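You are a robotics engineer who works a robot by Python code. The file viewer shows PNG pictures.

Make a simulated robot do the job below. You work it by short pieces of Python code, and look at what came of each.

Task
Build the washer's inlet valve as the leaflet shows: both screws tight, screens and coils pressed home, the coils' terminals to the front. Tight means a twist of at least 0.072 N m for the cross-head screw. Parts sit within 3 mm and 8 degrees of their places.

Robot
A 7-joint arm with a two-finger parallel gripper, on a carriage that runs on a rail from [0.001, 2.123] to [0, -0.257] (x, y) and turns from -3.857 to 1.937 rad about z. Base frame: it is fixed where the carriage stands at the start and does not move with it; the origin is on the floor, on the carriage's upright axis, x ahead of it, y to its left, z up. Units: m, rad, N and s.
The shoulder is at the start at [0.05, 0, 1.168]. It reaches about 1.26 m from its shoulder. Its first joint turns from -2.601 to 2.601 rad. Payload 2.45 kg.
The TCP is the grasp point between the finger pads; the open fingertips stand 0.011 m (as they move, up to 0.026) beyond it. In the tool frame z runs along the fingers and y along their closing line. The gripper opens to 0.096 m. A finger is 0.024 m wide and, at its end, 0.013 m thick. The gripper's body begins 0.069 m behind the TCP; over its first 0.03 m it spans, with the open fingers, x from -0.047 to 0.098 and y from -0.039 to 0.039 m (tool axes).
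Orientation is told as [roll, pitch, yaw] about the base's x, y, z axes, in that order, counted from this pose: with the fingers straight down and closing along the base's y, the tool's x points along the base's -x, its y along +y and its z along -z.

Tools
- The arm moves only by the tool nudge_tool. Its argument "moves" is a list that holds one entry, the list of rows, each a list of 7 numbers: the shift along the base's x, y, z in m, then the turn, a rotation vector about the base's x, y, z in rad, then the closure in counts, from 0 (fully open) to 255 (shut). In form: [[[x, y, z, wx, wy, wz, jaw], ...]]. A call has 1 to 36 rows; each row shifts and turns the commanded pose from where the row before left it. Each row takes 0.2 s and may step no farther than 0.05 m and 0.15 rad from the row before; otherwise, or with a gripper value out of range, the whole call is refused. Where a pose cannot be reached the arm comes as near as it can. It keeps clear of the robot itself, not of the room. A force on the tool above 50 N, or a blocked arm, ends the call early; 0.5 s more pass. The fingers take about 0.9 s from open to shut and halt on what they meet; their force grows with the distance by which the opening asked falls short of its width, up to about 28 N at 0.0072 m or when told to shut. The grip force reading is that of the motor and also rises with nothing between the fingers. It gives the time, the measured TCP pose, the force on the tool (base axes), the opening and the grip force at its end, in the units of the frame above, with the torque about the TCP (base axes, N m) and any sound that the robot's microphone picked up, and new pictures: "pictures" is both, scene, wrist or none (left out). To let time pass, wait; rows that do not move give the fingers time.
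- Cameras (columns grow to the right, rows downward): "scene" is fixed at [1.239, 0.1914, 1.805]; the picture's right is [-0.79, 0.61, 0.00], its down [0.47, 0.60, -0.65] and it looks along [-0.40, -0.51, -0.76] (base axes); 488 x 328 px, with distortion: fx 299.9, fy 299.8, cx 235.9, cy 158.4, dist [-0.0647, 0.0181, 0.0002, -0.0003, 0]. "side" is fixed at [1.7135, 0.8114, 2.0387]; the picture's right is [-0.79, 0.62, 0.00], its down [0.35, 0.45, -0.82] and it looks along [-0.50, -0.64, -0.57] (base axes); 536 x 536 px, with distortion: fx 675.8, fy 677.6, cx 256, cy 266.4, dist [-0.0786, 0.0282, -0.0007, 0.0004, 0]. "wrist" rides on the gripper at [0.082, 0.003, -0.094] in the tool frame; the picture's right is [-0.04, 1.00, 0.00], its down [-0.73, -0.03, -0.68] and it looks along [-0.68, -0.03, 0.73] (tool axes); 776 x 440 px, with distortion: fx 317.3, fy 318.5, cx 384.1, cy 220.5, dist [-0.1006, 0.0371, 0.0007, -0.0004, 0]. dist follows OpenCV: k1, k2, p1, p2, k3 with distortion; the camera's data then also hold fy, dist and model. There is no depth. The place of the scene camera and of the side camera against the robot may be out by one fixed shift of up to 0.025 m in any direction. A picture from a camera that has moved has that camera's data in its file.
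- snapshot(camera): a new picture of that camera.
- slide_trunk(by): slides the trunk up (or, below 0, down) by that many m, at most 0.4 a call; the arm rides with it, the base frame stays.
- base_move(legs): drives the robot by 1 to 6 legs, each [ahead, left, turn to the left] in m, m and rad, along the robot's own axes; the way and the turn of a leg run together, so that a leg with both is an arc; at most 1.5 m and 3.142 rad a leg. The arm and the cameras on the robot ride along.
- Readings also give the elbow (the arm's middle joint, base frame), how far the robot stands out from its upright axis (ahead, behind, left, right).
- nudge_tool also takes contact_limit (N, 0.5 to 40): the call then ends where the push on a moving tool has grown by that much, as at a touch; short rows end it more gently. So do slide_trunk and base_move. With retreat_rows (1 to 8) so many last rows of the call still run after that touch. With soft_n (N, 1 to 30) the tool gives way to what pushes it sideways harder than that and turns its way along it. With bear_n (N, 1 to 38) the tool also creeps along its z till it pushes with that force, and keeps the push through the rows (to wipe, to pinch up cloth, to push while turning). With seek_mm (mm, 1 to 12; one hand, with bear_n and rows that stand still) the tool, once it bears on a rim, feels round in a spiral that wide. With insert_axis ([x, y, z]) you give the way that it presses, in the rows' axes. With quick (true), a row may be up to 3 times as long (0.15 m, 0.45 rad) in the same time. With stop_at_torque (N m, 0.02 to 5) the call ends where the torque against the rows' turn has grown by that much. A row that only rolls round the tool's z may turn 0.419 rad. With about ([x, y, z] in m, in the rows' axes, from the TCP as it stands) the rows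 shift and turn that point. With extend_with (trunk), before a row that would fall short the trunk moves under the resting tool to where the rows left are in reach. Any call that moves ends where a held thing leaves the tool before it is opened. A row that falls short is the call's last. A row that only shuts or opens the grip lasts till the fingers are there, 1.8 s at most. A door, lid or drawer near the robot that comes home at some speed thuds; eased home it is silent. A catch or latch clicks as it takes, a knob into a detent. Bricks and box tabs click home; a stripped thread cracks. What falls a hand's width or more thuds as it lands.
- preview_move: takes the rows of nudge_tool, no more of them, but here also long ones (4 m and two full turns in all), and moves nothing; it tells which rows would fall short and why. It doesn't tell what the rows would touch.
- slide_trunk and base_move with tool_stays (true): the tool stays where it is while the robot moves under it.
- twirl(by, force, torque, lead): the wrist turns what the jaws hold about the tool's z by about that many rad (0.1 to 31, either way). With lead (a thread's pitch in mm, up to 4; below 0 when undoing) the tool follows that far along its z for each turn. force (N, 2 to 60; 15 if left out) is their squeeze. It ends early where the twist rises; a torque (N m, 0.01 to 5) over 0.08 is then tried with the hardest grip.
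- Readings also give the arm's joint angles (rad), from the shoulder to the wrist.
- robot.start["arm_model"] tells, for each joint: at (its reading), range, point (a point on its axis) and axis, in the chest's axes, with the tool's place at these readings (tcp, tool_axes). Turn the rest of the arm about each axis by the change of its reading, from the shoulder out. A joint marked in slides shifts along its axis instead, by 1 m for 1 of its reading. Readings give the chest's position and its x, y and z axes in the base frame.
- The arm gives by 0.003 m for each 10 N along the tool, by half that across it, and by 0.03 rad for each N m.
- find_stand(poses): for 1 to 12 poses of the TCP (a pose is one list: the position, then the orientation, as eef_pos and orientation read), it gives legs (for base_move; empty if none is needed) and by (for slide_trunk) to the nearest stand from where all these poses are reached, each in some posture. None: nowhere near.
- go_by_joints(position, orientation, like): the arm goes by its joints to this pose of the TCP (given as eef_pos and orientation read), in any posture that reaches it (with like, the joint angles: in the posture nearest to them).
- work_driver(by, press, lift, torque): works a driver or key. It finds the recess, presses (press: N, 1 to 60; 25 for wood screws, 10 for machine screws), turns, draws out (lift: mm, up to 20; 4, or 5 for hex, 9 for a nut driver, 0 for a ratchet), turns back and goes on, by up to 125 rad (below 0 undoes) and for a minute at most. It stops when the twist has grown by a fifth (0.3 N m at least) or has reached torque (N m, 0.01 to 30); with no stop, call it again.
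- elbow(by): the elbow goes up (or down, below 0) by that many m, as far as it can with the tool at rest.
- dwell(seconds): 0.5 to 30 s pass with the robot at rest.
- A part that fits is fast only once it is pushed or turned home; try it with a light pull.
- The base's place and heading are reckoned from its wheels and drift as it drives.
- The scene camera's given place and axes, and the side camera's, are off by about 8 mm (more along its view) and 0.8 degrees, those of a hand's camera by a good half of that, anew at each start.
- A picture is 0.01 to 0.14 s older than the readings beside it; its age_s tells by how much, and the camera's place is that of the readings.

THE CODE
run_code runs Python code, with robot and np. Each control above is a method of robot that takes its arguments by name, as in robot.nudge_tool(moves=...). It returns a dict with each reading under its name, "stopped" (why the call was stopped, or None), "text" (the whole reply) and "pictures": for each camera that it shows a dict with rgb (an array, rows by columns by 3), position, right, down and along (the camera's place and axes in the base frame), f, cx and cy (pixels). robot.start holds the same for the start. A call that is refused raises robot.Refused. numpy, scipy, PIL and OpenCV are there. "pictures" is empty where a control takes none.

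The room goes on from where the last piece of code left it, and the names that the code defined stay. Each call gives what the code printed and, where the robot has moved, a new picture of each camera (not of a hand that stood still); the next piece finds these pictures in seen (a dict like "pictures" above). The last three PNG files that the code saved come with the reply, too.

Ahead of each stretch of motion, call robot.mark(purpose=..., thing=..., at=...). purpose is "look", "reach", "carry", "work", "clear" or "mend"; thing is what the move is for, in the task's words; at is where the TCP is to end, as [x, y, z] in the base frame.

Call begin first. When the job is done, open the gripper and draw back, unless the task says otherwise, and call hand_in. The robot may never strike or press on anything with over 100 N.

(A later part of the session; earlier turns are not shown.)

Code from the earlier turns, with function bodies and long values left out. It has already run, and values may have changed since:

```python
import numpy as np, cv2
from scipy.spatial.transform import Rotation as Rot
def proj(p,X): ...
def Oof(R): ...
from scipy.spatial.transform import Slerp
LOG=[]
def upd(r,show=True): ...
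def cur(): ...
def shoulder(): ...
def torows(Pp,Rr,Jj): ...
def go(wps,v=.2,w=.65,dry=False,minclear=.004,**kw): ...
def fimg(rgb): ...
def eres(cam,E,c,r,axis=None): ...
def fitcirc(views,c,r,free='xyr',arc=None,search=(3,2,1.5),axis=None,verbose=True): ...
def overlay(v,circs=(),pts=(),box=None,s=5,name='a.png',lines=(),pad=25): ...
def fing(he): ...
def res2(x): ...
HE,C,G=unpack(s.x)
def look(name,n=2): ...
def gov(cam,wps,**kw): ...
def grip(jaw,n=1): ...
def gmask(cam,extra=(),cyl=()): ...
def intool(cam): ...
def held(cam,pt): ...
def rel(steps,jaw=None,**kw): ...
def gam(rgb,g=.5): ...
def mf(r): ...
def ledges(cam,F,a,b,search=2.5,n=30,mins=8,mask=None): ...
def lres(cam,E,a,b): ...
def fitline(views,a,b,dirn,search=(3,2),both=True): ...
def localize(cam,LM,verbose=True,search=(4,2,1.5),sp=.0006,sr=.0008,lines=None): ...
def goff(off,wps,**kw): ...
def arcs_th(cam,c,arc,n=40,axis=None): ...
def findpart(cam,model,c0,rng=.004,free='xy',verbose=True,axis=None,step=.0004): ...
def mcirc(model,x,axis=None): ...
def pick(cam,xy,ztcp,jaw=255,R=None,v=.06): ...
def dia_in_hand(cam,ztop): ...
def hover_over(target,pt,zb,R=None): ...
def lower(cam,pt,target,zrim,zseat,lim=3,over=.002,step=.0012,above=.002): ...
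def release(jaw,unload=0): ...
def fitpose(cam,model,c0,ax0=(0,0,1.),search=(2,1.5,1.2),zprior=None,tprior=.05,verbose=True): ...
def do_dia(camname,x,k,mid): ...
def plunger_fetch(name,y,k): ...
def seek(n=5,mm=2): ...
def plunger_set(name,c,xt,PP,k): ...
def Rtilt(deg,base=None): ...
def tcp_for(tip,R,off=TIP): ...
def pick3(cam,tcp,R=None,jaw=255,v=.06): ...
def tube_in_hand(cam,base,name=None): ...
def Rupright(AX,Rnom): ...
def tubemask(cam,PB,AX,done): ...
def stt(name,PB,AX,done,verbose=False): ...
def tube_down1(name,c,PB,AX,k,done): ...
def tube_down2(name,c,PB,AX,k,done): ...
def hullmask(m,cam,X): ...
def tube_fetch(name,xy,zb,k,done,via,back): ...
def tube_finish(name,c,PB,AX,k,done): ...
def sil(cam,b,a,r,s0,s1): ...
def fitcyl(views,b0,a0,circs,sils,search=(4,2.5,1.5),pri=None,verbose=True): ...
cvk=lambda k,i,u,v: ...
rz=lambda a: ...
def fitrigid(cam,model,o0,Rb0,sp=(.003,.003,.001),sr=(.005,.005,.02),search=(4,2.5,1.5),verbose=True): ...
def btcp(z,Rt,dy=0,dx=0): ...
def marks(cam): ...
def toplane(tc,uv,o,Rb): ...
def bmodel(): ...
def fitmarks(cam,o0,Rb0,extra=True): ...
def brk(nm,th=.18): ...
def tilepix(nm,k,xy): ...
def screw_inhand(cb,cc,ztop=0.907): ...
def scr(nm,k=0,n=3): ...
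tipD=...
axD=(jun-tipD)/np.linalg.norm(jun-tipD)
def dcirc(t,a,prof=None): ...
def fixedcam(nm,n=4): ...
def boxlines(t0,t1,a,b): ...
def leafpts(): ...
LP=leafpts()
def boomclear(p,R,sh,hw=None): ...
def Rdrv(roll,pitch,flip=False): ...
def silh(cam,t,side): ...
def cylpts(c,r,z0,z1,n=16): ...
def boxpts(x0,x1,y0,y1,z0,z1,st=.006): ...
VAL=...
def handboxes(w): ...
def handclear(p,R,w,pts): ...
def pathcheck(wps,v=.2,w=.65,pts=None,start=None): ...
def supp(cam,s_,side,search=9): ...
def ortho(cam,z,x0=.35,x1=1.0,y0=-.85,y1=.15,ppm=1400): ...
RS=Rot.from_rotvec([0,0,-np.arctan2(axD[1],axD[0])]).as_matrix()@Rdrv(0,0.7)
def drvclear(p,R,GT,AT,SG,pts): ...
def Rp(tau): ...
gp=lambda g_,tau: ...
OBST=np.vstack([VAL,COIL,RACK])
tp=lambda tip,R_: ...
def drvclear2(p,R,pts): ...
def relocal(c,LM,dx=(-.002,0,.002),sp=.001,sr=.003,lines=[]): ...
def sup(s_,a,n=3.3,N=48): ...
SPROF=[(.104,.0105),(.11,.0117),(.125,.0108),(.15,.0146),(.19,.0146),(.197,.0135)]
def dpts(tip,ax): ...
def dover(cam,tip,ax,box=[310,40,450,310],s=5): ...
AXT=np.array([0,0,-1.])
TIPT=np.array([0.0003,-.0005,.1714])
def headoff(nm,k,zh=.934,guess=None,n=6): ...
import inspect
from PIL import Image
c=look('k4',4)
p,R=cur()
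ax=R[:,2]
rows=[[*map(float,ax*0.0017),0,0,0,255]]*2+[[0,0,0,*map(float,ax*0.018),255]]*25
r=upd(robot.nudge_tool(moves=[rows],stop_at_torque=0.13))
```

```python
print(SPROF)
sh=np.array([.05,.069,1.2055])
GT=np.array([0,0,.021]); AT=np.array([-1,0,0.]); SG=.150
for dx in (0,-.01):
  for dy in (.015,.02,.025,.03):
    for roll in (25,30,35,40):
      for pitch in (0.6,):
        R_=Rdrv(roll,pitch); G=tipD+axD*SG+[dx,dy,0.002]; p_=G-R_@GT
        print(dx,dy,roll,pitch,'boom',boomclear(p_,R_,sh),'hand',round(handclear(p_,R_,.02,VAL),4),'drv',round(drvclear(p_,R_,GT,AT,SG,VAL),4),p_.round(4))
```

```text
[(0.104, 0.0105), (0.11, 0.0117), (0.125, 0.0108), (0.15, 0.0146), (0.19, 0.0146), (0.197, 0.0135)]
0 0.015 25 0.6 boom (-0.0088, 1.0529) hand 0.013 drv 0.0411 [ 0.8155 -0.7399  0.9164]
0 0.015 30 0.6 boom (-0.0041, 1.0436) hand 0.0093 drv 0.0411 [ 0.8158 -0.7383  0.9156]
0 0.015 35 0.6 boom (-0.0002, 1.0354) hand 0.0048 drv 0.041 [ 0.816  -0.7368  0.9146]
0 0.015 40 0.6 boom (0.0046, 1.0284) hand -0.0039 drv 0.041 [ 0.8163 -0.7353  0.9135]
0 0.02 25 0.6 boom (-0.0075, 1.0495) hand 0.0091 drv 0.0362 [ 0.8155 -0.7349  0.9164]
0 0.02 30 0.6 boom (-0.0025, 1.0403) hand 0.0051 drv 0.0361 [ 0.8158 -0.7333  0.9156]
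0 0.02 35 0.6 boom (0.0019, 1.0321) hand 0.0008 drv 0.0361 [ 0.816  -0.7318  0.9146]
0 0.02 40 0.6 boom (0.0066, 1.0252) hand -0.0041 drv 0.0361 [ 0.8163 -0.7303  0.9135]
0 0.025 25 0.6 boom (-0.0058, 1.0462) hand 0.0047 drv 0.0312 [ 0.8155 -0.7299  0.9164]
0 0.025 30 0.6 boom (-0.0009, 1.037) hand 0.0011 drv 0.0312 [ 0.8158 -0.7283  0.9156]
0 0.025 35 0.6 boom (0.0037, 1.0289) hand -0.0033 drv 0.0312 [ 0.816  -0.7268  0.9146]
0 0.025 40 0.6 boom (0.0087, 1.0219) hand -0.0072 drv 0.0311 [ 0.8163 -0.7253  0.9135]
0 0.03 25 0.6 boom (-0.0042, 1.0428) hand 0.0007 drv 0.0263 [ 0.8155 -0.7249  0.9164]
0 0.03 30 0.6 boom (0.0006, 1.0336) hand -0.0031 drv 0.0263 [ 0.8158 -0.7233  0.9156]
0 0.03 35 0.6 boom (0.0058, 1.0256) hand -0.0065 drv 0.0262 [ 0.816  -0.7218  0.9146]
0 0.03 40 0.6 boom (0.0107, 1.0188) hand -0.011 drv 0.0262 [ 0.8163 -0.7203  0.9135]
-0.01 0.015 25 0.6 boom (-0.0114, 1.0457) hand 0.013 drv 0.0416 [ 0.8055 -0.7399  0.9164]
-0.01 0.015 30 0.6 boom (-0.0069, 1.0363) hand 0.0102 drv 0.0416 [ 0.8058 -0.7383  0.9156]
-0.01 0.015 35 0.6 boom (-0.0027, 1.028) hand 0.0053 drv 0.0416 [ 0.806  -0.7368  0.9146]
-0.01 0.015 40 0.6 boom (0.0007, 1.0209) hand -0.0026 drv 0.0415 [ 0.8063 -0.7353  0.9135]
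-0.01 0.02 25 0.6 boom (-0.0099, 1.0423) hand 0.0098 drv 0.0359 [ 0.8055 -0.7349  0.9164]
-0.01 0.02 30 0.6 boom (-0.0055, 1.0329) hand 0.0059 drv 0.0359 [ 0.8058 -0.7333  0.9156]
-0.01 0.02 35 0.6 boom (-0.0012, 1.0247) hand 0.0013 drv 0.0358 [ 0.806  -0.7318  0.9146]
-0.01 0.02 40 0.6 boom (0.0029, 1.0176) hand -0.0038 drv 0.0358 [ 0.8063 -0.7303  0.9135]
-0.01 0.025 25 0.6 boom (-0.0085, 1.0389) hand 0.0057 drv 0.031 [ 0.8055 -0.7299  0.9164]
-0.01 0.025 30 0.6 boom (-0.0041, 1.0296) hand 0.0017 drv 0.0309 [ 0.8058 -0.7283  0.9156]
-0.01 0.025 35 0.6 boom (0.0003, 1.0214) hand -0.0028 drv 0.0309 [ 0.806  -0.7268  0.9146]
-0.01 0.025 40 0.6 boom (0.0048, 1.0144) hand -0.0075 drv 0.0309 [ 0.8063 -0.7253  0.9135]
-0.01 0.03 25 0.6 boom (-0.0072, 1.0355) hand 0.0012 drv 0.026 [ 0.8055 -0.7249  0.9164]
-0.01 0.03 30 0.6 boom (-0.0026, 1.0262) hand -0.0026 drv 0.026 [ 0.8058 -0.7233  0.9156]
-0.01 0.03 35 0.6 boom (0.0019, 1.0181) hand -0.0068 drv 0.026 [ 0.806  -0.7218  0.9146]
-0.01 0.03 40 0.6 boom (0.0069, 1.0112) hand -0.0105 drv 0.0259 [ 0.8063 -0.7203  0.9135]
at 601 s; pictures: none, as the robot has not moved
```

```python
def putpose(dx,dy,yaw,roll,pitch,GT=GT,SG=SG,dz=.002):
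    Z=Rot.from_rotvec([0,0,np.radians(yaw)]).as_matrix(); R_=Z@Rdrv(roll,pitch); G=tipD+axD*SG+[dx,dy,dz]; p_=G-R_@GT
    a=Z@axD; t0=G-a*SG; disp=[np.linalg.norm((t0+a*s-(tipD+axD*s))[:2]) for s in (0,.1,.15,.203)]
    return p_,R_,t0,a,disp
res=[]
for dx in (.01,.02,.025,.03):
  for dy in (0,.005,.01,.015):
    for yaw in (-10,-5,0,5,10):
      for roll in (28,32,36,40):
        for pitch in (-10,-5,0,5,10):
            p_,R_,t0,a,disp=putpose(dx,dy,yaw,roll,pitch)
            b=boomclear(p_,R_,sh)
            if b[1]>1.05 or max(disp)>.036: continue
            h=handclear(p_,R_,.02,VAL); q=VAL-t0; s_=np.clip(q@a,0,.203); dc=(np.linalg.norm(q-s_[:,None]*a,axis=1)-np.where(s_>.097,.017,.003)).min()
            res.append((min(b[0],h,dc),dx,dy,yaw,roll,pitch,b,round(h,4),round(dc,4),np.round(disp,3)))
res.sort(key=lambda x:-x[0])
for x in res[:15]: print(x)
print()
for x in [x for x in res if x[4]<=32][:8]: print(x)
print()
for x in [x for x in res if x[5]==0][:8]: print(x)
```

```text
(np.float64(0.005657510173451029), 0.025, 0.015, 10, 36, 5, (0.0077, 1.0483), np.float64(0.0057), np.float64(0.0459), array([0.027, 0.026, 0.029, 0.035]))
(np.float64(0.005630968857796716), 0.02, 0.015, 10, 36, 5, (0.0059, 1.0446), np.float64(0.0056), np.float64(0.0457), array([0.022, 0.021, 0.025, 0.032]))
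(np.float64(0.004806254335652581), 0.01, 0.015, 5, 36, 5, (0.0065, 1.0465), np.float64(0.0048), np.float64(0.0454), array([0.009, 0.014, 0.018, 0.022]))
(np.float64(0.004631910539266516), 0.02, 0.005, 10, 40, 5, (0.0049, 1.0438), np.float64(0.0046), np.float64(0.0556), array([0.028, 0.02 , 0.021, 0.025]))
(np.float64(0.004628357028746068), 0.025, 0.005, 10, 40, 5, (0.0068, 1.0475), np.float64(0.0046), np.float64(0.0558), array([0.032, 0.025, 0.025, 0.029]))
(0.0046, 0.03, 0.01, 5, 36, 0, (0.0046, 1.0486), np.float64(0.0075), np.float64(0.0503), array([0.029, 0.03 , 0.032, 0.034]))
(0.0045, 0.01, 0.01, 5, 36, 5, (0.0045, 1.0498), np.float64(0.0088), np.float64(0.0504), array([0.01 , 0.011, 0.014, 0.018]))
(0.0041, 0.03, 0, 5, 40, 0, (0.0041, 1.0486), np.float64(0.0063), np.float64(0.0603), array([0.032, 0.03 , 0.03 , 0.031]))
(0.004, 0.01, 0, 5, 40, 5, (0.004, 1.0498), np.float64(0.0076), np.float64(0.0603), array([0.016, 0.011, 0.01 , 0.011]))
(0.0039, 0.02, 0.01, 10, 36, 5, (0.0039, 1.0478), np.float64(0.0097), np.float64(0.0506), array([0.025, 0.02 , 0.022, 0.028]))
(np.float64(0.0038255127439086045), 0.025, 0.015, 5, 36, 0, (0.0047, 1.0416), np.float64(0.0038), np.float64(0.0453), array([0.024, 0.027, 0.029, 0.032]))
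(np.float64(0.003820344619872823), 0.01, 0.005, 5, 40, 5, (0.0059, 1.0466), np.float64(0.0038), np.float64(0.0554), array([0.012, 0.01 , 0.011, 0.014]))
(np.float64(0.00326017726406571), 0.01, 0.015, 0, 36, 0, (0.0038, 1.0394), np.float64(0.0033), np.float64(0.0416), array([0.018, 0.018, 0.018, 0.018]))
(0.0031, 0.025, 0.005, -5, 36, -5, (0.0031, 1.0495), np.float64(0.0058), np.float64(0.0487), array([0.032, 0.027, 0.025, 0.024]))
(0.0029, 0.02, 0, 10, 40, 5, (0.0029, 1.047), np.float64(0.0085), np.float64(0.0605), array([0.032, 0.022, 0.02 , 0.022]))

(0.0011, 0.025, 0.015, 5, 32, 0, (0.0011, 1.0488), np.float64(0.0086), np.float64(0.0453), array([0.024, 0.027, 0.029, 0.032]))
(0.0008, 0.02, 0.015, -5, 32, -5, (0.0008, 1.0443), np.float64(0.0057), np.float64(0.0375), array([0.036, 0.028, 0.025, 0.022]))
(-0.0001, 0.01, 0.015, 0, 32, 0, (-0.0001, 1.0456), np.float64(0.0073), np.float64(0.0416), array([0.018, 0.018, 0.018, 0.018]))
(-0.0002, 0.03, 0.015, 0, 32, -5, (-0.0002, 1.0441), np.float64(0.0067), np.float64(0.0413), array([0.034, 0.034, 0.034, 0.034]))
(-0.0007, 0.01, 0.015, 10, 32, 5, (-0.0007, 1.0452), np.float64(0.0097), np.float64(0.0453), array([0.014, 0.012, 0.018, 0.026]))
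(-0.0007, 0.02, 0.01, -5, 32, -5, (-0.0007, 1.0476), np.float64(0.0098), np.float64(0.0436), array([0.032, 0.025, 0.022, 0.02 ]))
(-0.0007, 0.02, 0.015, 5, 32, 0, (-0.0007, 1.0451), np.float64(0.0087), np.float64(0.0455), array([0.019, 0.022, 0.025, 0.028]))
(-0.0014, 0.025, 0.015, 0, 32, -5, (-0.0014, 1.0404), np.float64(0.0069), np.float64(0.0412), array([0.029, 0.029, 0.029, 0.029]))

(0.0046, 0.03, 0.01, 5, 36, 0, (0.0046, 1.0486), np.float64(0.0075), np.float64(0.0503), array([0.029, 0.03 , 0.032, 0.034]))
(0.0041, 0.03, 0, 5, 40, 0, (0.0041, 1.0486), np.float64(0.0063), np.float64(0.0603), array([0.032, 0.03 , 0.03 , 0.031]))
(np.float64(0.0038255127439086045), 0.025, 0.015, 5, 36, 0, (0.0047, 1.0416), np.float64(0.0038), np.float64(0.0453), array([0.024, 0.027, 0.029, 0.032]))
(np.float64(0.00326017726406571), 0.01, 0.015, 0, 36, 0, (0.0038, 1.0394), np.float64(0.0033), np.float64(0.0416), array([0.018, 0.018, 0.018, 0.018]))
(0.0029, 0.02, 0.015, 5, 36, 0, (0.0029, 1.0378), np.float64(0.0042), np.float64(0.0455), array([0.019, 0.022, 0.025, 0.028]))
(np.float64(0.0028066831730715613), 0.025, 0.005, 5, 40, 0, (0.0041, 1.0416), np.float64(0.0028), np.float64(0.0555), array([0.025, 0.025, 0.025, 0.027]))
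(0.0027, 0.025, 0.01, 5, 36, 0, (0.0027, 1.0448), np.float64(0.0079), np.float64(0.0505), array([0.024, 0.025, 0.027, 0.029]))
(np.float64(0.002468796024137826), 0.03, 0.005, 5, 40, 0, (0.006, 1.0454), np.float64(0.0025), np.float64(0.0553), array([0.03 , 0.03 , 0.03 , 0.032]))
at 601 s; pictures: none, as the robot has not moved
```

```python
print(OBST.min(0),OBST.max(0))
p,R=cur()
th0=25; Ra=Rp(-th0); tip0=np.array([.735,-.366,.8815])
Rm=Slerp([0,1],Rot.from_matrix([R,Ra]))
R1=Rm(.0).as_matrix(); R2=Rm(.4).as_matrix(); R3=Rm(.8).as_matrix()
wpsA=[(p+[0,0,.022],R,None,.07),(tp([.835,-.425,.962],R2),R2,None),(tp([.765,-.372,.935],R3),R3,None),(tp(tip0+[0,0,.006],Ra),Ra,None,.1)]
Pp,Rr,Jj=pathcheck(wpsA,w=.8,pts=OBST)
print([int(1000*drvclear2(a,b,OBST)) for a,b in zip(Pp,Rr)])
print(np.array([a+b@TIPT for a,b in zip(Pp,Rr)]).round(3))
rowsA=torows(Pp,Rr,Jj); print(robot.preview_move(moves=[rowsA])['text'])
```

```text
[ 0.6   -0.685  0.881] [ 0.935 -0.069  0.965]
16 rows boom (0.1145, 1.0108, 0.9543) hand [108 113 124 132 134 136 138 140 137 131 125 122 119 111 102  97  96]
[-2, -2, 5, 12, 12, 14, 20, 27, 33, 39, 42, 48, 39, 31, 27, 24, 23]
[[ 0.845 -0.497  0.927]
 [ 0.845 -0.497  0.931]
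 [ 0.845 -0.496  0.943]
 [ 0.845 -0.487  0.95 ]
 [ 0.843 -0.471  0.952]
 [ 0.841 -0.456  0.955]
 [ 0.839 -0.442  0.958]
 [ 0.835 -0.429  0.96 ]
 [ 0.825 -0.416  0.958]
 [ 0.81  -0.404  0.952]
 [ 0.795 -0.393  0.947]
 [ 0.782 -0.383  0.941]
 [ 0.768 -0.374  0.935]
 [ 0.757 -0.37   0.923]
 [ 0.746 -0.368  0.906]
 [ 0.738 -0.366  0.892]
 [ 0.735 -0.366  0.888]]
every row is in reach
at 601 s; pictures: scene, wrist, side
```

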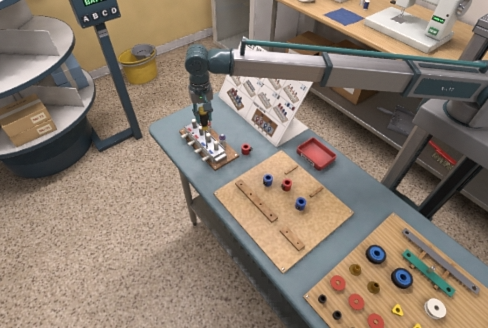

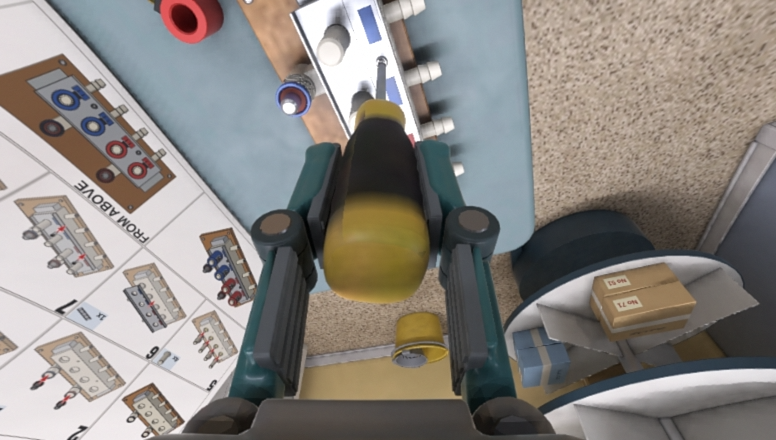

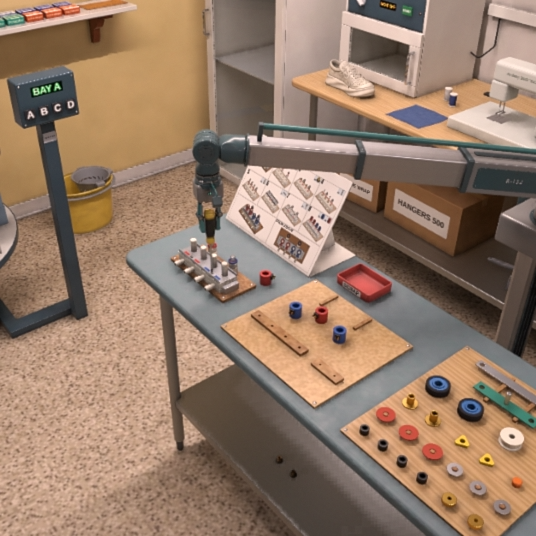

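```python
robot.mark(purpose='carry',thing='screwdriver (back to its place on the table)',at=[0.83,-0.735,0.915])
r=go(wpsA,w=.8)
c=look('m0',4); p,R=cur(); print('tip',p+R@TIPT)
Image.fromarray(dover(c,TIPT,AXT,s=3)).save('a.png')
```

```text
Traceback (most recent call last):
  File "code192", line 3, in <module>
    r=go(wpsA,w=.8)
  File "code8", line 46, in go
    r=robot.nudge_tool(moves=[rows[i:i+36]],**kw); upd(r,show=(i+36>=len(rows) or r['stopped'] is not None))
Refused: row 5 steps farther than a row can; nothing moved
at 601 s; pictures: scene, wrist, side
```

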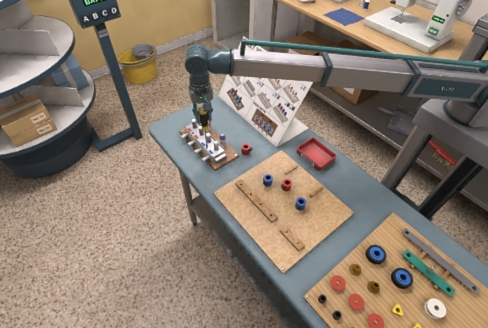

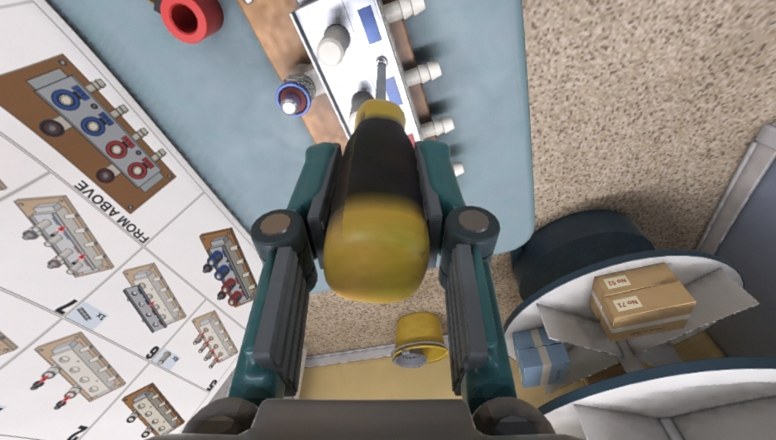

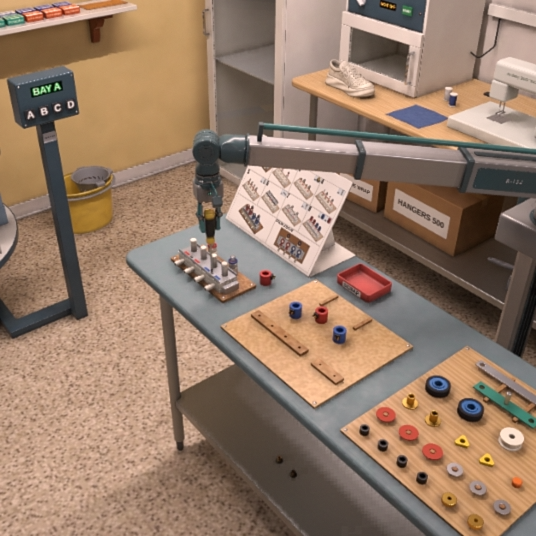

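```python
r=go(wpsA,w=.7)
c=look('m0',4); p,R=cur(); print('tip',p+R@TIPT)
Image.fromarray(dover(c,TIPT,AXT,s=3)).save('a.png')
```

```text
t 604.5 p [0.8078, -0.3648, 1.0412] o [-0.001, 0.433, -0.004] F [0.3, 0.3, -1.3] T [0.01, -0.02, 0.03] open 0.0293 28.1 stop None chest [0.0005, 0.0686, 1.2052]
  >> ["joints allow a turn about the tool's z of: [3.491, -2.443]"]
tip [ 0.7356071  -0.36518263  0.88574474]
at 605 s; pictures: scene, wrist, side, a.png
```

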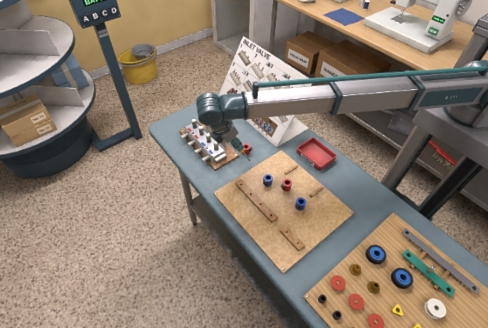

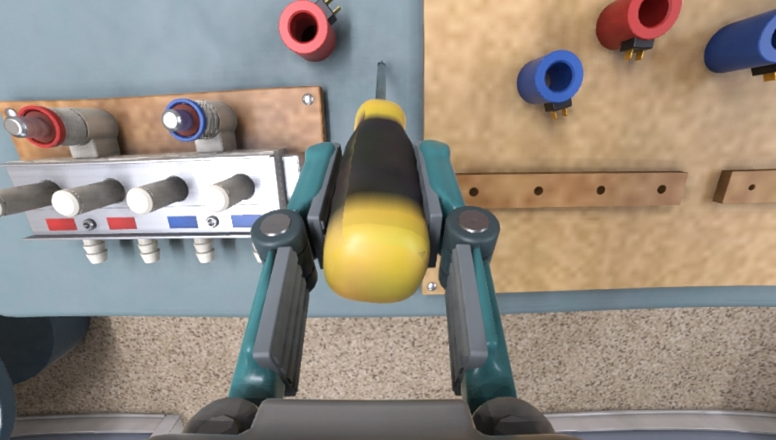

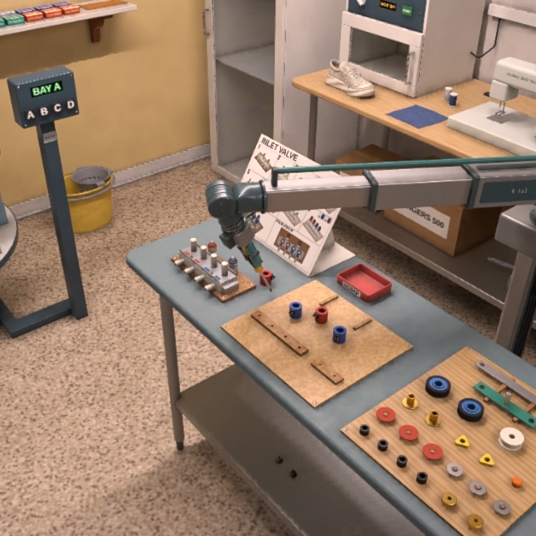

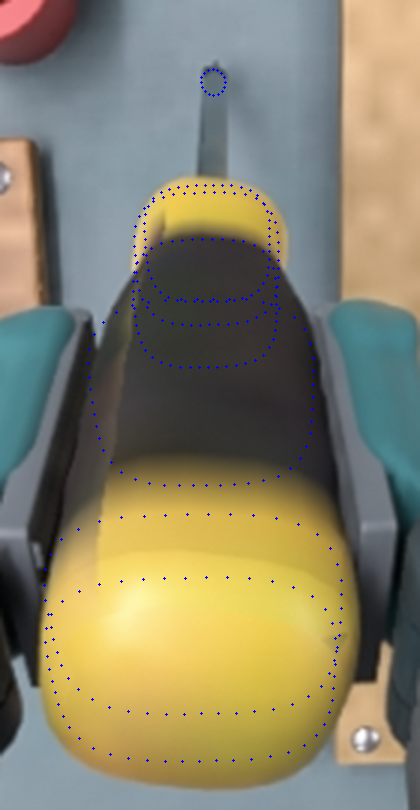

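```python
def arcw(ths,tilts,tx,zc=.017,v=.06):
    L=TIPT[2]-zc; out=[]
    for th,ti,x in zip(ths,tilts,tx):
        R_=Rp(ti); G=np.array([x,-.366,.8815])+L*np.array([np.sin(np.radians(th)),0,np.cos(np.radians(th))]); out.append((G-R_@[0,0,zc],R_,None,v))
    return out
w1=arcw([25,35,45,55],[-25,-19,-13,-7],[.737,.740,.743,.745])
pathcheck(w1,pts=OBST)
r=go(w1)
c=look('m1',4); p,R=cur()
```

```text
9 rows boom (0.1575, 0.9586, 0.9531) hand [96 94 90 89 86 82 77 73 68 66]
t 606.8 p [0.8724, -0.3673, 0.9877] o [0.001, 0.133, 0.005] F [0.7, 0.2, 1.4] T [-0.06, 0.29, 0.02] open 0.0293 27.7 stop None chest [0.0002, 0.0686, 1.2052]
  >> ["joints allow a turn about the tool's z of: [3.491, -2.443]"]
at 607 s; pictures: scene, wrist, side
```

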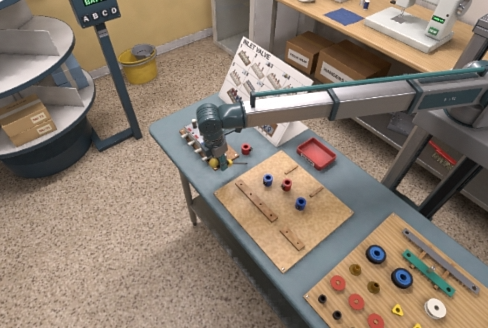

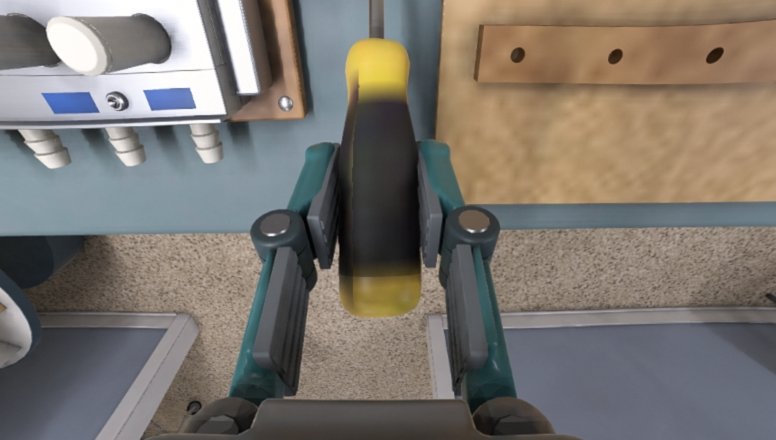

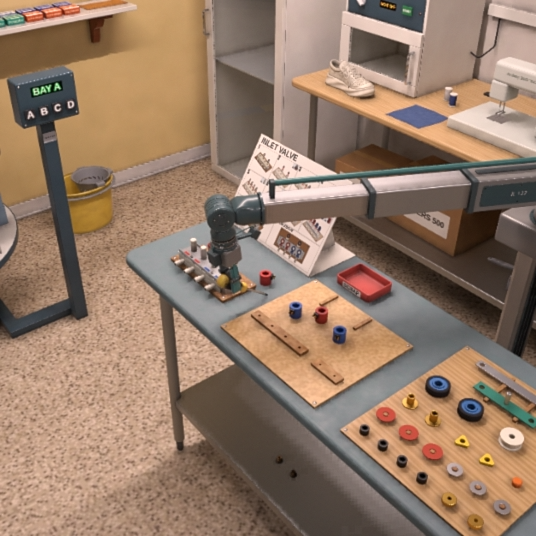

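```python
def ingrip(zc,phi,xo=0.):
    L=TIPT[2]-zc; a=-np.array([np.sin(np.radians(phi)),0,np.cos(np.radians(phi))]); return np.array([xo,0.,zc])-a*L,a
ims=[]
for zc in (.008,.015,.022):
    # angle from the tip lying on the table
    G=p+R@[0,0,zc]; th=np.degrees(np.arccos((G[2]-.8815)/(TIPT[2]-zc))); phi=th-np.degrees(np.arcsin(-R[0,2])); print(zc,th,phi)
    t_,a_=ingrip(zc,phi); ims.append(dover(c,t_,a_,box=[320,20,440,330],s=3))
Image.fromarray(np.hstack(ims)).save('a.png')
```

```text
0.008 53.02893678887869 45.40840873581341
0.015 54.269934864321094 46.649406811255815
0.022 55.605469055362754 47.984941002297475
at 607 s; pictures: a.png
```

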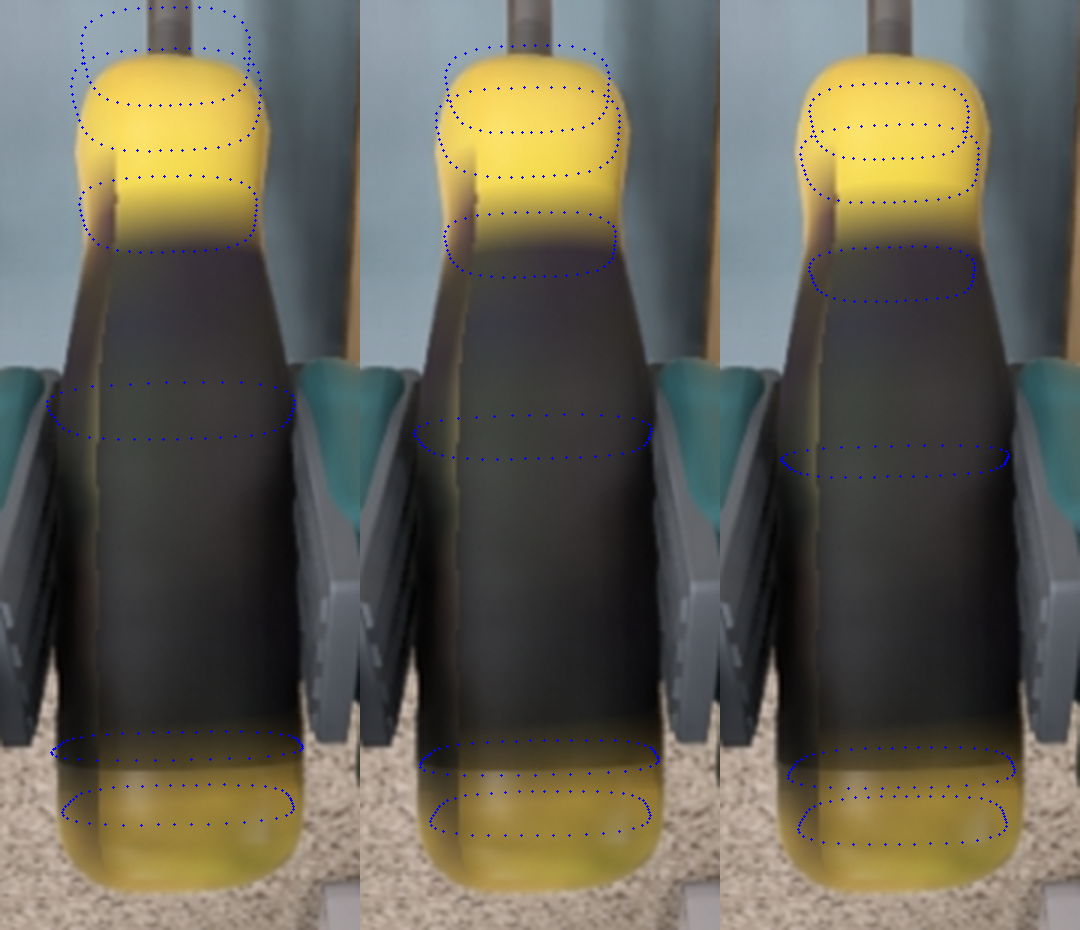

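```python
tiles=[]
for nm,cc in C.items():
    if 'rgb' not in cc or nm in ('m0','m1','k0','k1','k2','k3','k4'): continue
    q=tipD+axD*.15; uv=proj(cc,np.array([q,tipD+axD*.1,tipD+axD*.2])); dist=np.linalg.norm(cc['position']-q); dep=(q-cc['position'])@cc['along']
    if dep>0.03 and (uv[:,0]>5).all() and (uv[:,0]<770).all() and (uv[:,1]>5).all() and (uv[:,1]<435).all() and dist<.24: tiles.append((round(dist,3),nm,uv.round()))
tiles.sort(key=lambda x:x[0]); print([(t[0],t[1]) for t in tiles])
ims=[]
for d_,nm,uv in tiles[:8]:
    x0,y0=int(max(0,uv[:,0].mean()-100)),int(max(0,uv[:,1].mean()-110)); x0=min(x0,576); y0=min(y0,220)
    im=cv2.resize(C[nm]['rgb'][y0:y0+220,x0:x0+200],None,fx=2,fy=2,interpolation=cv2.INTER_CUBIC); im=(255*(im/255.)**.7).astype(np.uint8); cv2.putText(im,nm,(5,20),0,.7,(255,0,0),2); ims.append(im)
while len(ims)<8: ims.append(ims[0]*0)
Image.fromarray(np.vstack([np.hstack(ims[:4]),np.hstack(ims[4:])])).save('a.png')
```

```text
[]
Traceback (most recent call last):
  File "code196", line 12, in <module>
    while len(ims)<8: ims.append(ims[0]*0)
                                 ~~~^^^
IndexError: list index out of range
at 607 s; pictures: none, as the robot has not moved
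```

```python
tiles=[]
for nm,cc in C.items():
    if 'rgb' not in cc or nm in ('m0','m1','k0','k1','k2','k3','k4'): continue
    q=tipD+axD*.15; uv=proj(cc,np.array([q,tipD+axD*.1,tipD+axD*.2])); dist=np.linalg.norm(cc['position']-q); dep=(q-cc['position'])@cc['along']
    if dep>0.03 and (uv[0,0]>5) and (uv[0,0]<770) and (uv[0,1]>5) and (uv[0,1]<435) and dist<.4: tiles.append((round(dist,3),nm,uv.round()))
tiles.sort(key=lambda x:x[0]); print([(float(t[0]),t[1]) for t in tiles])
ims=[]
for d_,nm,uv in tiles[:12]:
    x0,y0=int(max(0,uv[:,0].mean()-70)),int(max(0,uv[:,1].mean()-60)); x0=min(x0,636); y0=min(y0,320)
    im=cv2.resize(C[nm]['rgb'][y0:y0+120,x0:x0+140],None,fx=3,fy=3,interpolation=cv2.INTER_CUBIC); im=(255*(im/255.)**.7).astype(np.uint8); cv2.putText(im,nm,(5,20),0,.7,(255,0,0),2); ims.append(im)
while len(ims)<12: ims.append(ims[0]*0)
Image.fromarray(np.vstack([np.hstack(ims[:4]),np.hstack(ims[4:8]),np.hstack(ims[8:])])).save('a.png')
```

```text
[(0.252, 'd1d'), (0.255, 'd1c'), (0.26, 'd1b'), (0.26, 'p1d'), (0.265, 'p1c'), (0.272, 'p1b'), (0.277, 'tAd'), (0.281, 's1g'), (0.281, 's1h'), (0.282, 's1f'), (0.283, 's1e'), (0.284, 'h1b'), (0.284, 'h1k'), (0.284, 'h1m'), (0.284, 'h1n'), (0.284, 'tAc'), (0.285, 'h1c'), (0.285, 'h1d'), (0.285, 'h1e'), (0.285, 'h1f'), (0.285, 'h1j'), (0.285, 'h1l'), (0.285, 'h1o'), (0.285, 'h1q'), (0.285, 's1d'), (0.286, 'h1i'), (0.287, 'h1g'), (0.289, 'h1'), (0.289, 'h1h'), (0.289, 'h1p'), (0.292, 'h1s'), (0.295, 'h1r'), (0.297, 'd2c'), (0.297, 'tAb'), (0.302, 'p2c'), (0.307, 'd2b'), (0.308, 'tBf'), (0.31, 'tBe'), (0.314, 'p2b'), (0.315, 'tBd'), (0.317, 'tBc'), (0.33, 'tBb'), (0.335, 'bk6'), (0.337, 'bk9'), (0.337, 'bk9b'), (0.337, 'w4'), (0.342, 'b3'), (0.342, 'bk5'), (0.343, 'd3c'), (0.345, 'bk8'), (0.347, 'k16'), (0.347, 'k17'),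 (0.347, 'w2'), (0.348, 'b2'), (0.348, 'k12'), (0.348, 'k14'), (0.348, 'k15'), (0.349, 'd3b'), (0.349, 'p3d'), (0.351, 'bk7'), (0.352, 'tCe0'), (0.352, 'k13'), (0.354, 'p3c'), (0.356, 'tCd'), (0.356, 'w3'), (0.357, 'p3b'), (0.357, 'w1'), (0.36, 'tCc'), (0.361, 'o1'), (0.361, 'k11'), (0.363, 'bk10'), (0.371, 's2f'), (0.371, 's2h'), (0.373, 's2e'), (0.374, 'h2h'), (0.374, 'tCb'), (0.375, 'h2a'), (0.375, 'h2b'), (0.375, 'h2c'), (0.375, 'h2d'), (0.375, 'h2j'), (0.376, 'h2i'), (0.377, 's2d'), (0.379, 'h2'), (0.38, 'h2f'), (0.38, 'h2l'), (0.381, 'h2g'), (0.381, 'h2k'), (0.382, 'h2e'), (0.386, 'v1'), (0.388, 'tAa'), (0.392, 'd4f'), (0.394, 'd4c'), (0.394, 'd4d'), (0.395, 'd4e'), (0.396, 'd4b'), (0.396, 'p4c'), (0.398, 'tA')]
at 607 s; pictures: a.png
```

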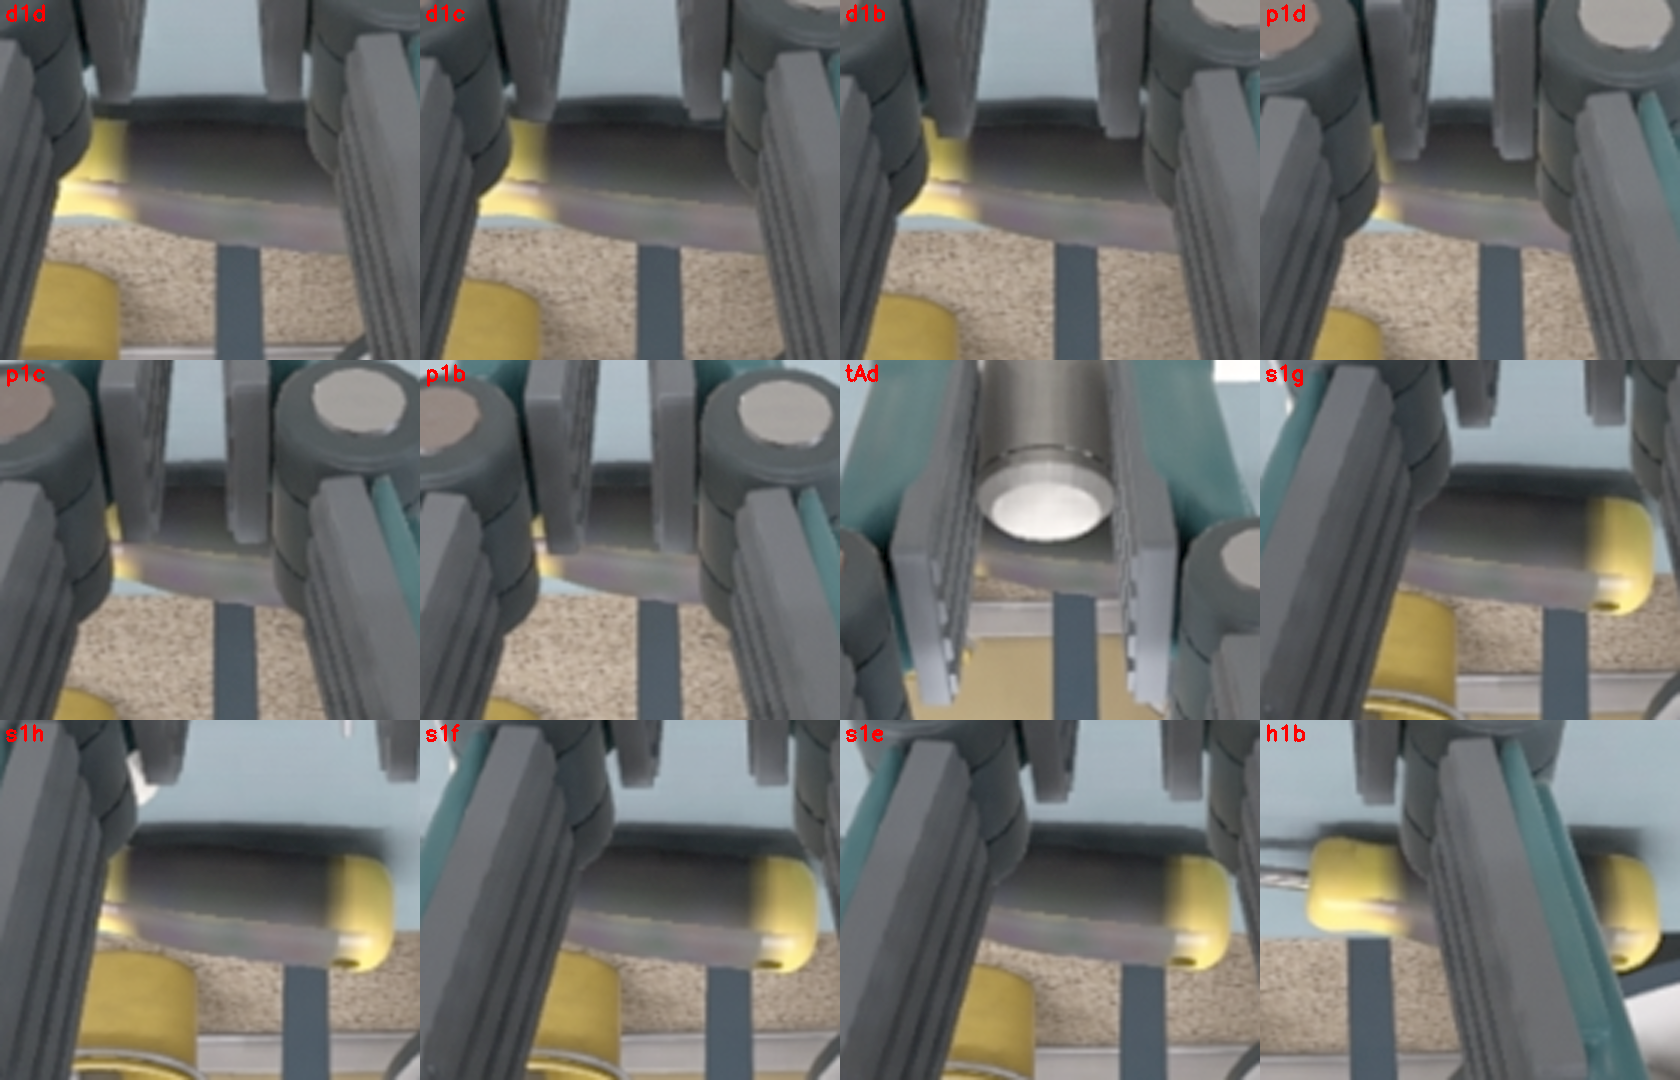

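```python
for l in LOG:
    if 'eef_pos' in l and 300<l['time_s']<345: print(l['time_s'],l['eef_pos'],l['orientation'],l['force'],l['opening'],l['finger_force'],(l['stopped'] or '')[:40])
```

```text
300.5 [0.8265, -0.5315, 1.0006] [0.003, -0.177, -1.577] [0.5, 0.4, -0.2] 0.0693 0.0 
304.1 [0.8348, -0.0522, 0.9511] [0.001, 0.001, -1.568] [0.6, 0.7, -0.1] 0.0264 0.1 
305.3 [0.8355, -0.0521, 0.9298] [-0.003, -0.006, -1.567] [0.1, 0.3, -0.6] 0.0207 0.0 
305.9 [0.8353, -0.0527, 0.9276] [-0.003, -0.006, -1.567] [-0.6, -0.8, -0.6] 0.0207 0.0 
306.7 [0.8352, -0.0528, 0.9277] [-0.003, -0.006, -1.567] [0.0, 1.0, 0.6] 0.009 27.6 
307.8 [0.8351, -0.0507, 0.9533] [-0.003, -0.007, -1.568] [0.7, 1.0, -1.1] 0.009 27.3 
311.8 [0.8432, -0.6005, 0.9717] [0.002, 0.006, -1.575] [0.5, -0.1, -0.4] 0.009 28.1 
312.5 [0.8456, -0.5996, 0.9664] [0.002, 0.006, -1.575] [-0.1, 0.7, 0.4] 0.009 28.2 
314.3 [0.8469, -0.5974, 0.9599] [0.002, 0.004, -1.575] [-1.2, -0.2, 0.4] 0.009 28.0 
315.6 [0.847, -0.5975, 0.9597] [0.002, 0.004, -1.575] [0.3, 0.0, 0.2] 0.009 28.1 stopped in row 4: the force on the tool 
316.3 [0.8469, -0.5975, 0.9604] [0.002, 0.006, -1.575] [-0.1, -0.2, 0.2] 0.009 27.4 
317.0 [0.8462, -0.5985, 0.9614] [0.002, 0.006, -1.575] [0.7, -0.7, -0.6] 0.02 0.1 
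321.2 [0.8329, -0.004, 0.9432] [-0.004, -0.003, -1.568] [-0.9, -0.8, 0.1] 0.02 0.0 
322.2 [0.8347, -0.0035, 0.9265] [-0.004, -0.001, -1.568] [0.1, -0.2, -0.6] 0.02 0.2 
322.9 [0.8348, -0.0036, 0.9264] [-0.004, -0.001, -1.568] [-0.1, -0.3, 0.1] 0.0092 28.3 
327.1 [0.8471, -0.4951, 0.9696] [0.002, 0.001, -1.575] [-0.1, -0.6, -0.2] 0.0092 28.0 
327.9 [0.8446, -0.4966, 0.9657] [0.002, 0.001, -1.575] [-0.3, 0.7, 0.3] 0.0092 27.5 
330.3 [0.8453, -0.4965, 0.961] [0.002, 0.001, -1.575] [0.7, 0.1, 1.4] 0.0092 28.2 stopped in row 10: the force on the tool
330.7 [0.8453, -0.4965, 0.961] [0.002, 0.001, -1.575] [-0.7, 1.0, 3.3] 0.0092 28.0 
331.9 [0.8456, -0.4967, 0.9612] [0.002, -0.001, -1.575] [-0.1, 0.7, 0.1] 0.0201 0.1 
336.5 [0.8355, -0.7317, 0.9383] [-0.674, -0.057, -0.127] [1.2, -0.6, 0.4] 0.0416 0.1 
339.1 [0.8352, -0.7494, 0.9167] [-0.684, -0.055, -0.128] [0.7, 0.3, 2.4] 0.035 0.0 
339.7 [0.8337, -0.7499, 0.9162] [-0.684, -0.055, -0.128] [0.6, 0.2, 1.6] 0.0309 0.9 
340.3 [0.8337, -0.7498, 0.9161] [-0.688, -0.055, -0.126] [0.7, 0.0, 3.5] 0.0309 12.2 
341.8 [0.8342, -0.7448, 0.9266] [-0.678, -0.06, -0.129] [-0.1, -0.1, -1.2] 0.0309 21.2
at 607 s; pictures: none, as the robot has not moved
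```

```python
p,R=cur(); G=p+R@[0,0,.015]; x0=G[0]-(TIPT[2]-.015)*np.sin(np.radians(54.3)); print(x0)
w2=arcw([62,70,77.5],[-3,2.5,8],[x0+.002,x0+.004,x0+.005],zc=.015)
pathcheck(w2,pts=OBST)
r=go(w2)
c=look('m2',4); p,R=cur()
ims=[]
for zc in (.011,.015,.019):
    G=p+R@[0,0,zc]; th=np.degrees(np.arccos((G[2]-.8822)/(TIPT[2]-zc))); phi=th-np.degrees(np.arcsin(-R[0,2])); print(zc,th,phi)
    t_,a_=ingrip(zc,phi); ims.append(dover(c,t_,a_,box=[320,0,440,300],s=3))
Image.fromarray(np.hstack(ims)).save('a.png')
```

```text
0.7434009636457048
7 rows boom (0.1363, 0.9561, 0.9288) hand [66 64 60 56 46 36 29 26]
t 608.7 p [0.9015, -0.3658, 0.9309] o [0.001, -0.137, -0.003] F [-1.5, -0.2, 1.2] T [-0.04, 0.29, 0.0] open 0.0293 27.8 stop None chest [0.0001, 0.0687, 1.2052]
  >> ["joints allow a turn about the tool's z of: [3.491, -2.443]"]
0.011 76.36828958986405 84.21794540104807
0.015 77.50397774172085 85.35363355290487
0.019 78.69392559512308 86.5435814063071
at 609 s; pictures: scene, wrist, side, a.png
```

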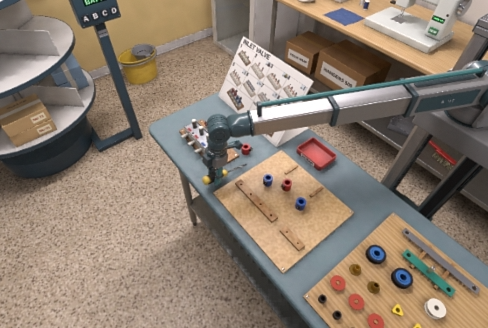

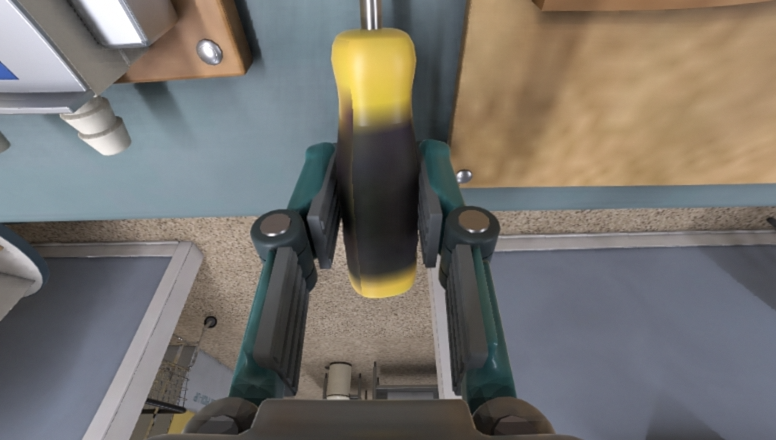

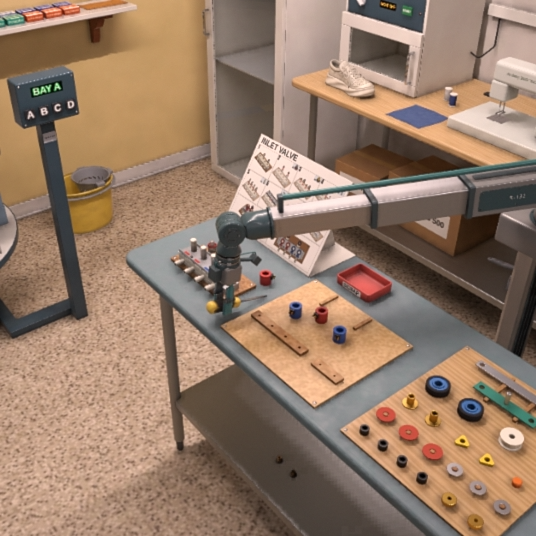

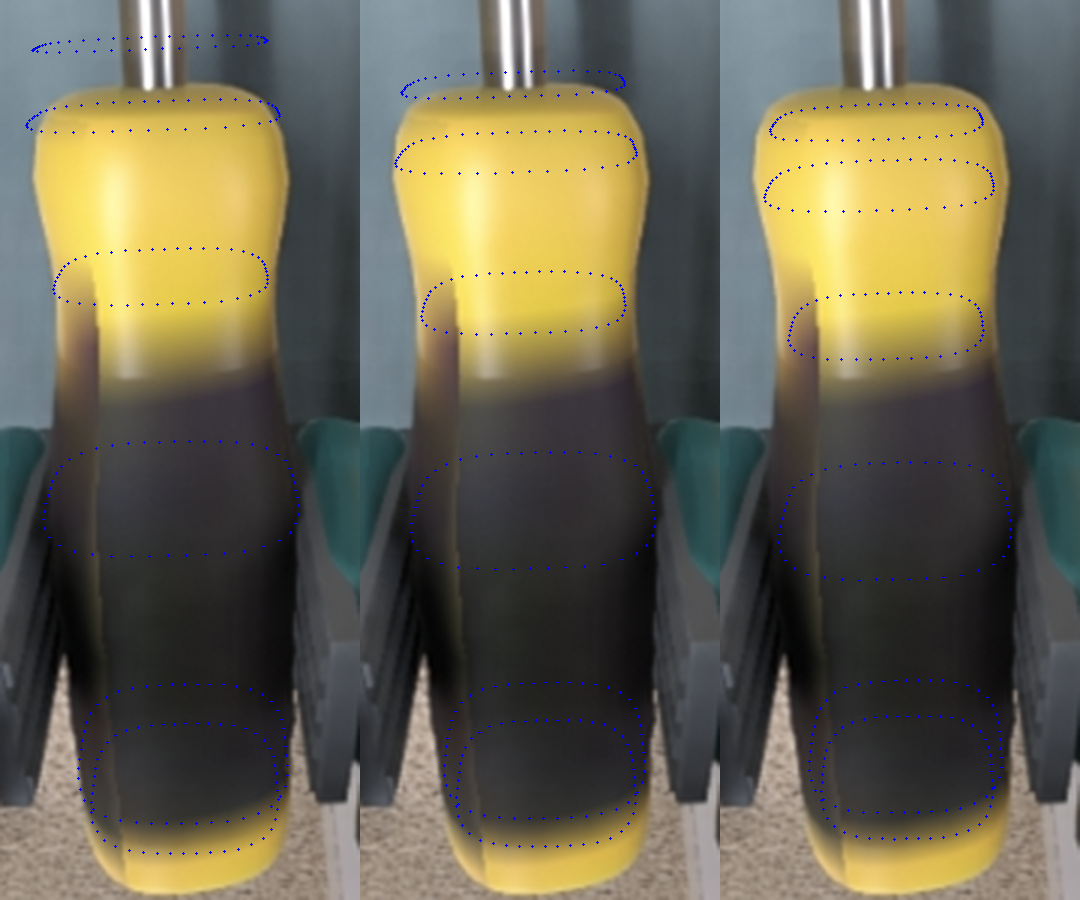

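```python
p,R=cur(); zc=.0125; G=p+R@[0,0,zc]; print(G)
Rb=Rp(-0.8); Gb=np.array([G[0]+.003,G[1],.8985])
r=go([(Gb-Rb@[0,0,zc],Rb,None,.06)])
r=rel([((0,0,-.005),4)],contact_limit=1.5)
c=look('m3',3)
```

```text
[ 0.90320718 -0.36579262  0.91851713]
t 610.0 p [0.9051, -0.3652, 0.9108] o [0.0, 0.0, -0.004] F [0.6, -0.1, 0.4] T [-0.02, 0.07, 0.02] open 0.0293 27.8 stop None chest [0.0003, 0.0686, 1.2052]
  >> ["joints allow a turn about the tool's z of: [3.491, -2.443]"]
t 611.2 p [0.9053, -0.3653, 0.9104] o [0.0, -0.002, -0.006] F [-0.1, -0.1, -0.2] T [0.0, 0.04, -0.04] open 0.0293 28.3 stop stopped in row 4: the force on the tool changed by as much as was asked; the commanded pose now lies on the row's line, as far along as the tool got chest [0.0003, 0.0686, 1.2051]
  >> ["joints allow a turn about the tool's z of: [3.491, -2.443]", "stopped in row 4: the force on the tool changed by as much as was asked; the commanded pose now lies on the row's line, as far along as the tool got"]
at 611 s; pictures: scene, wrist, side
```

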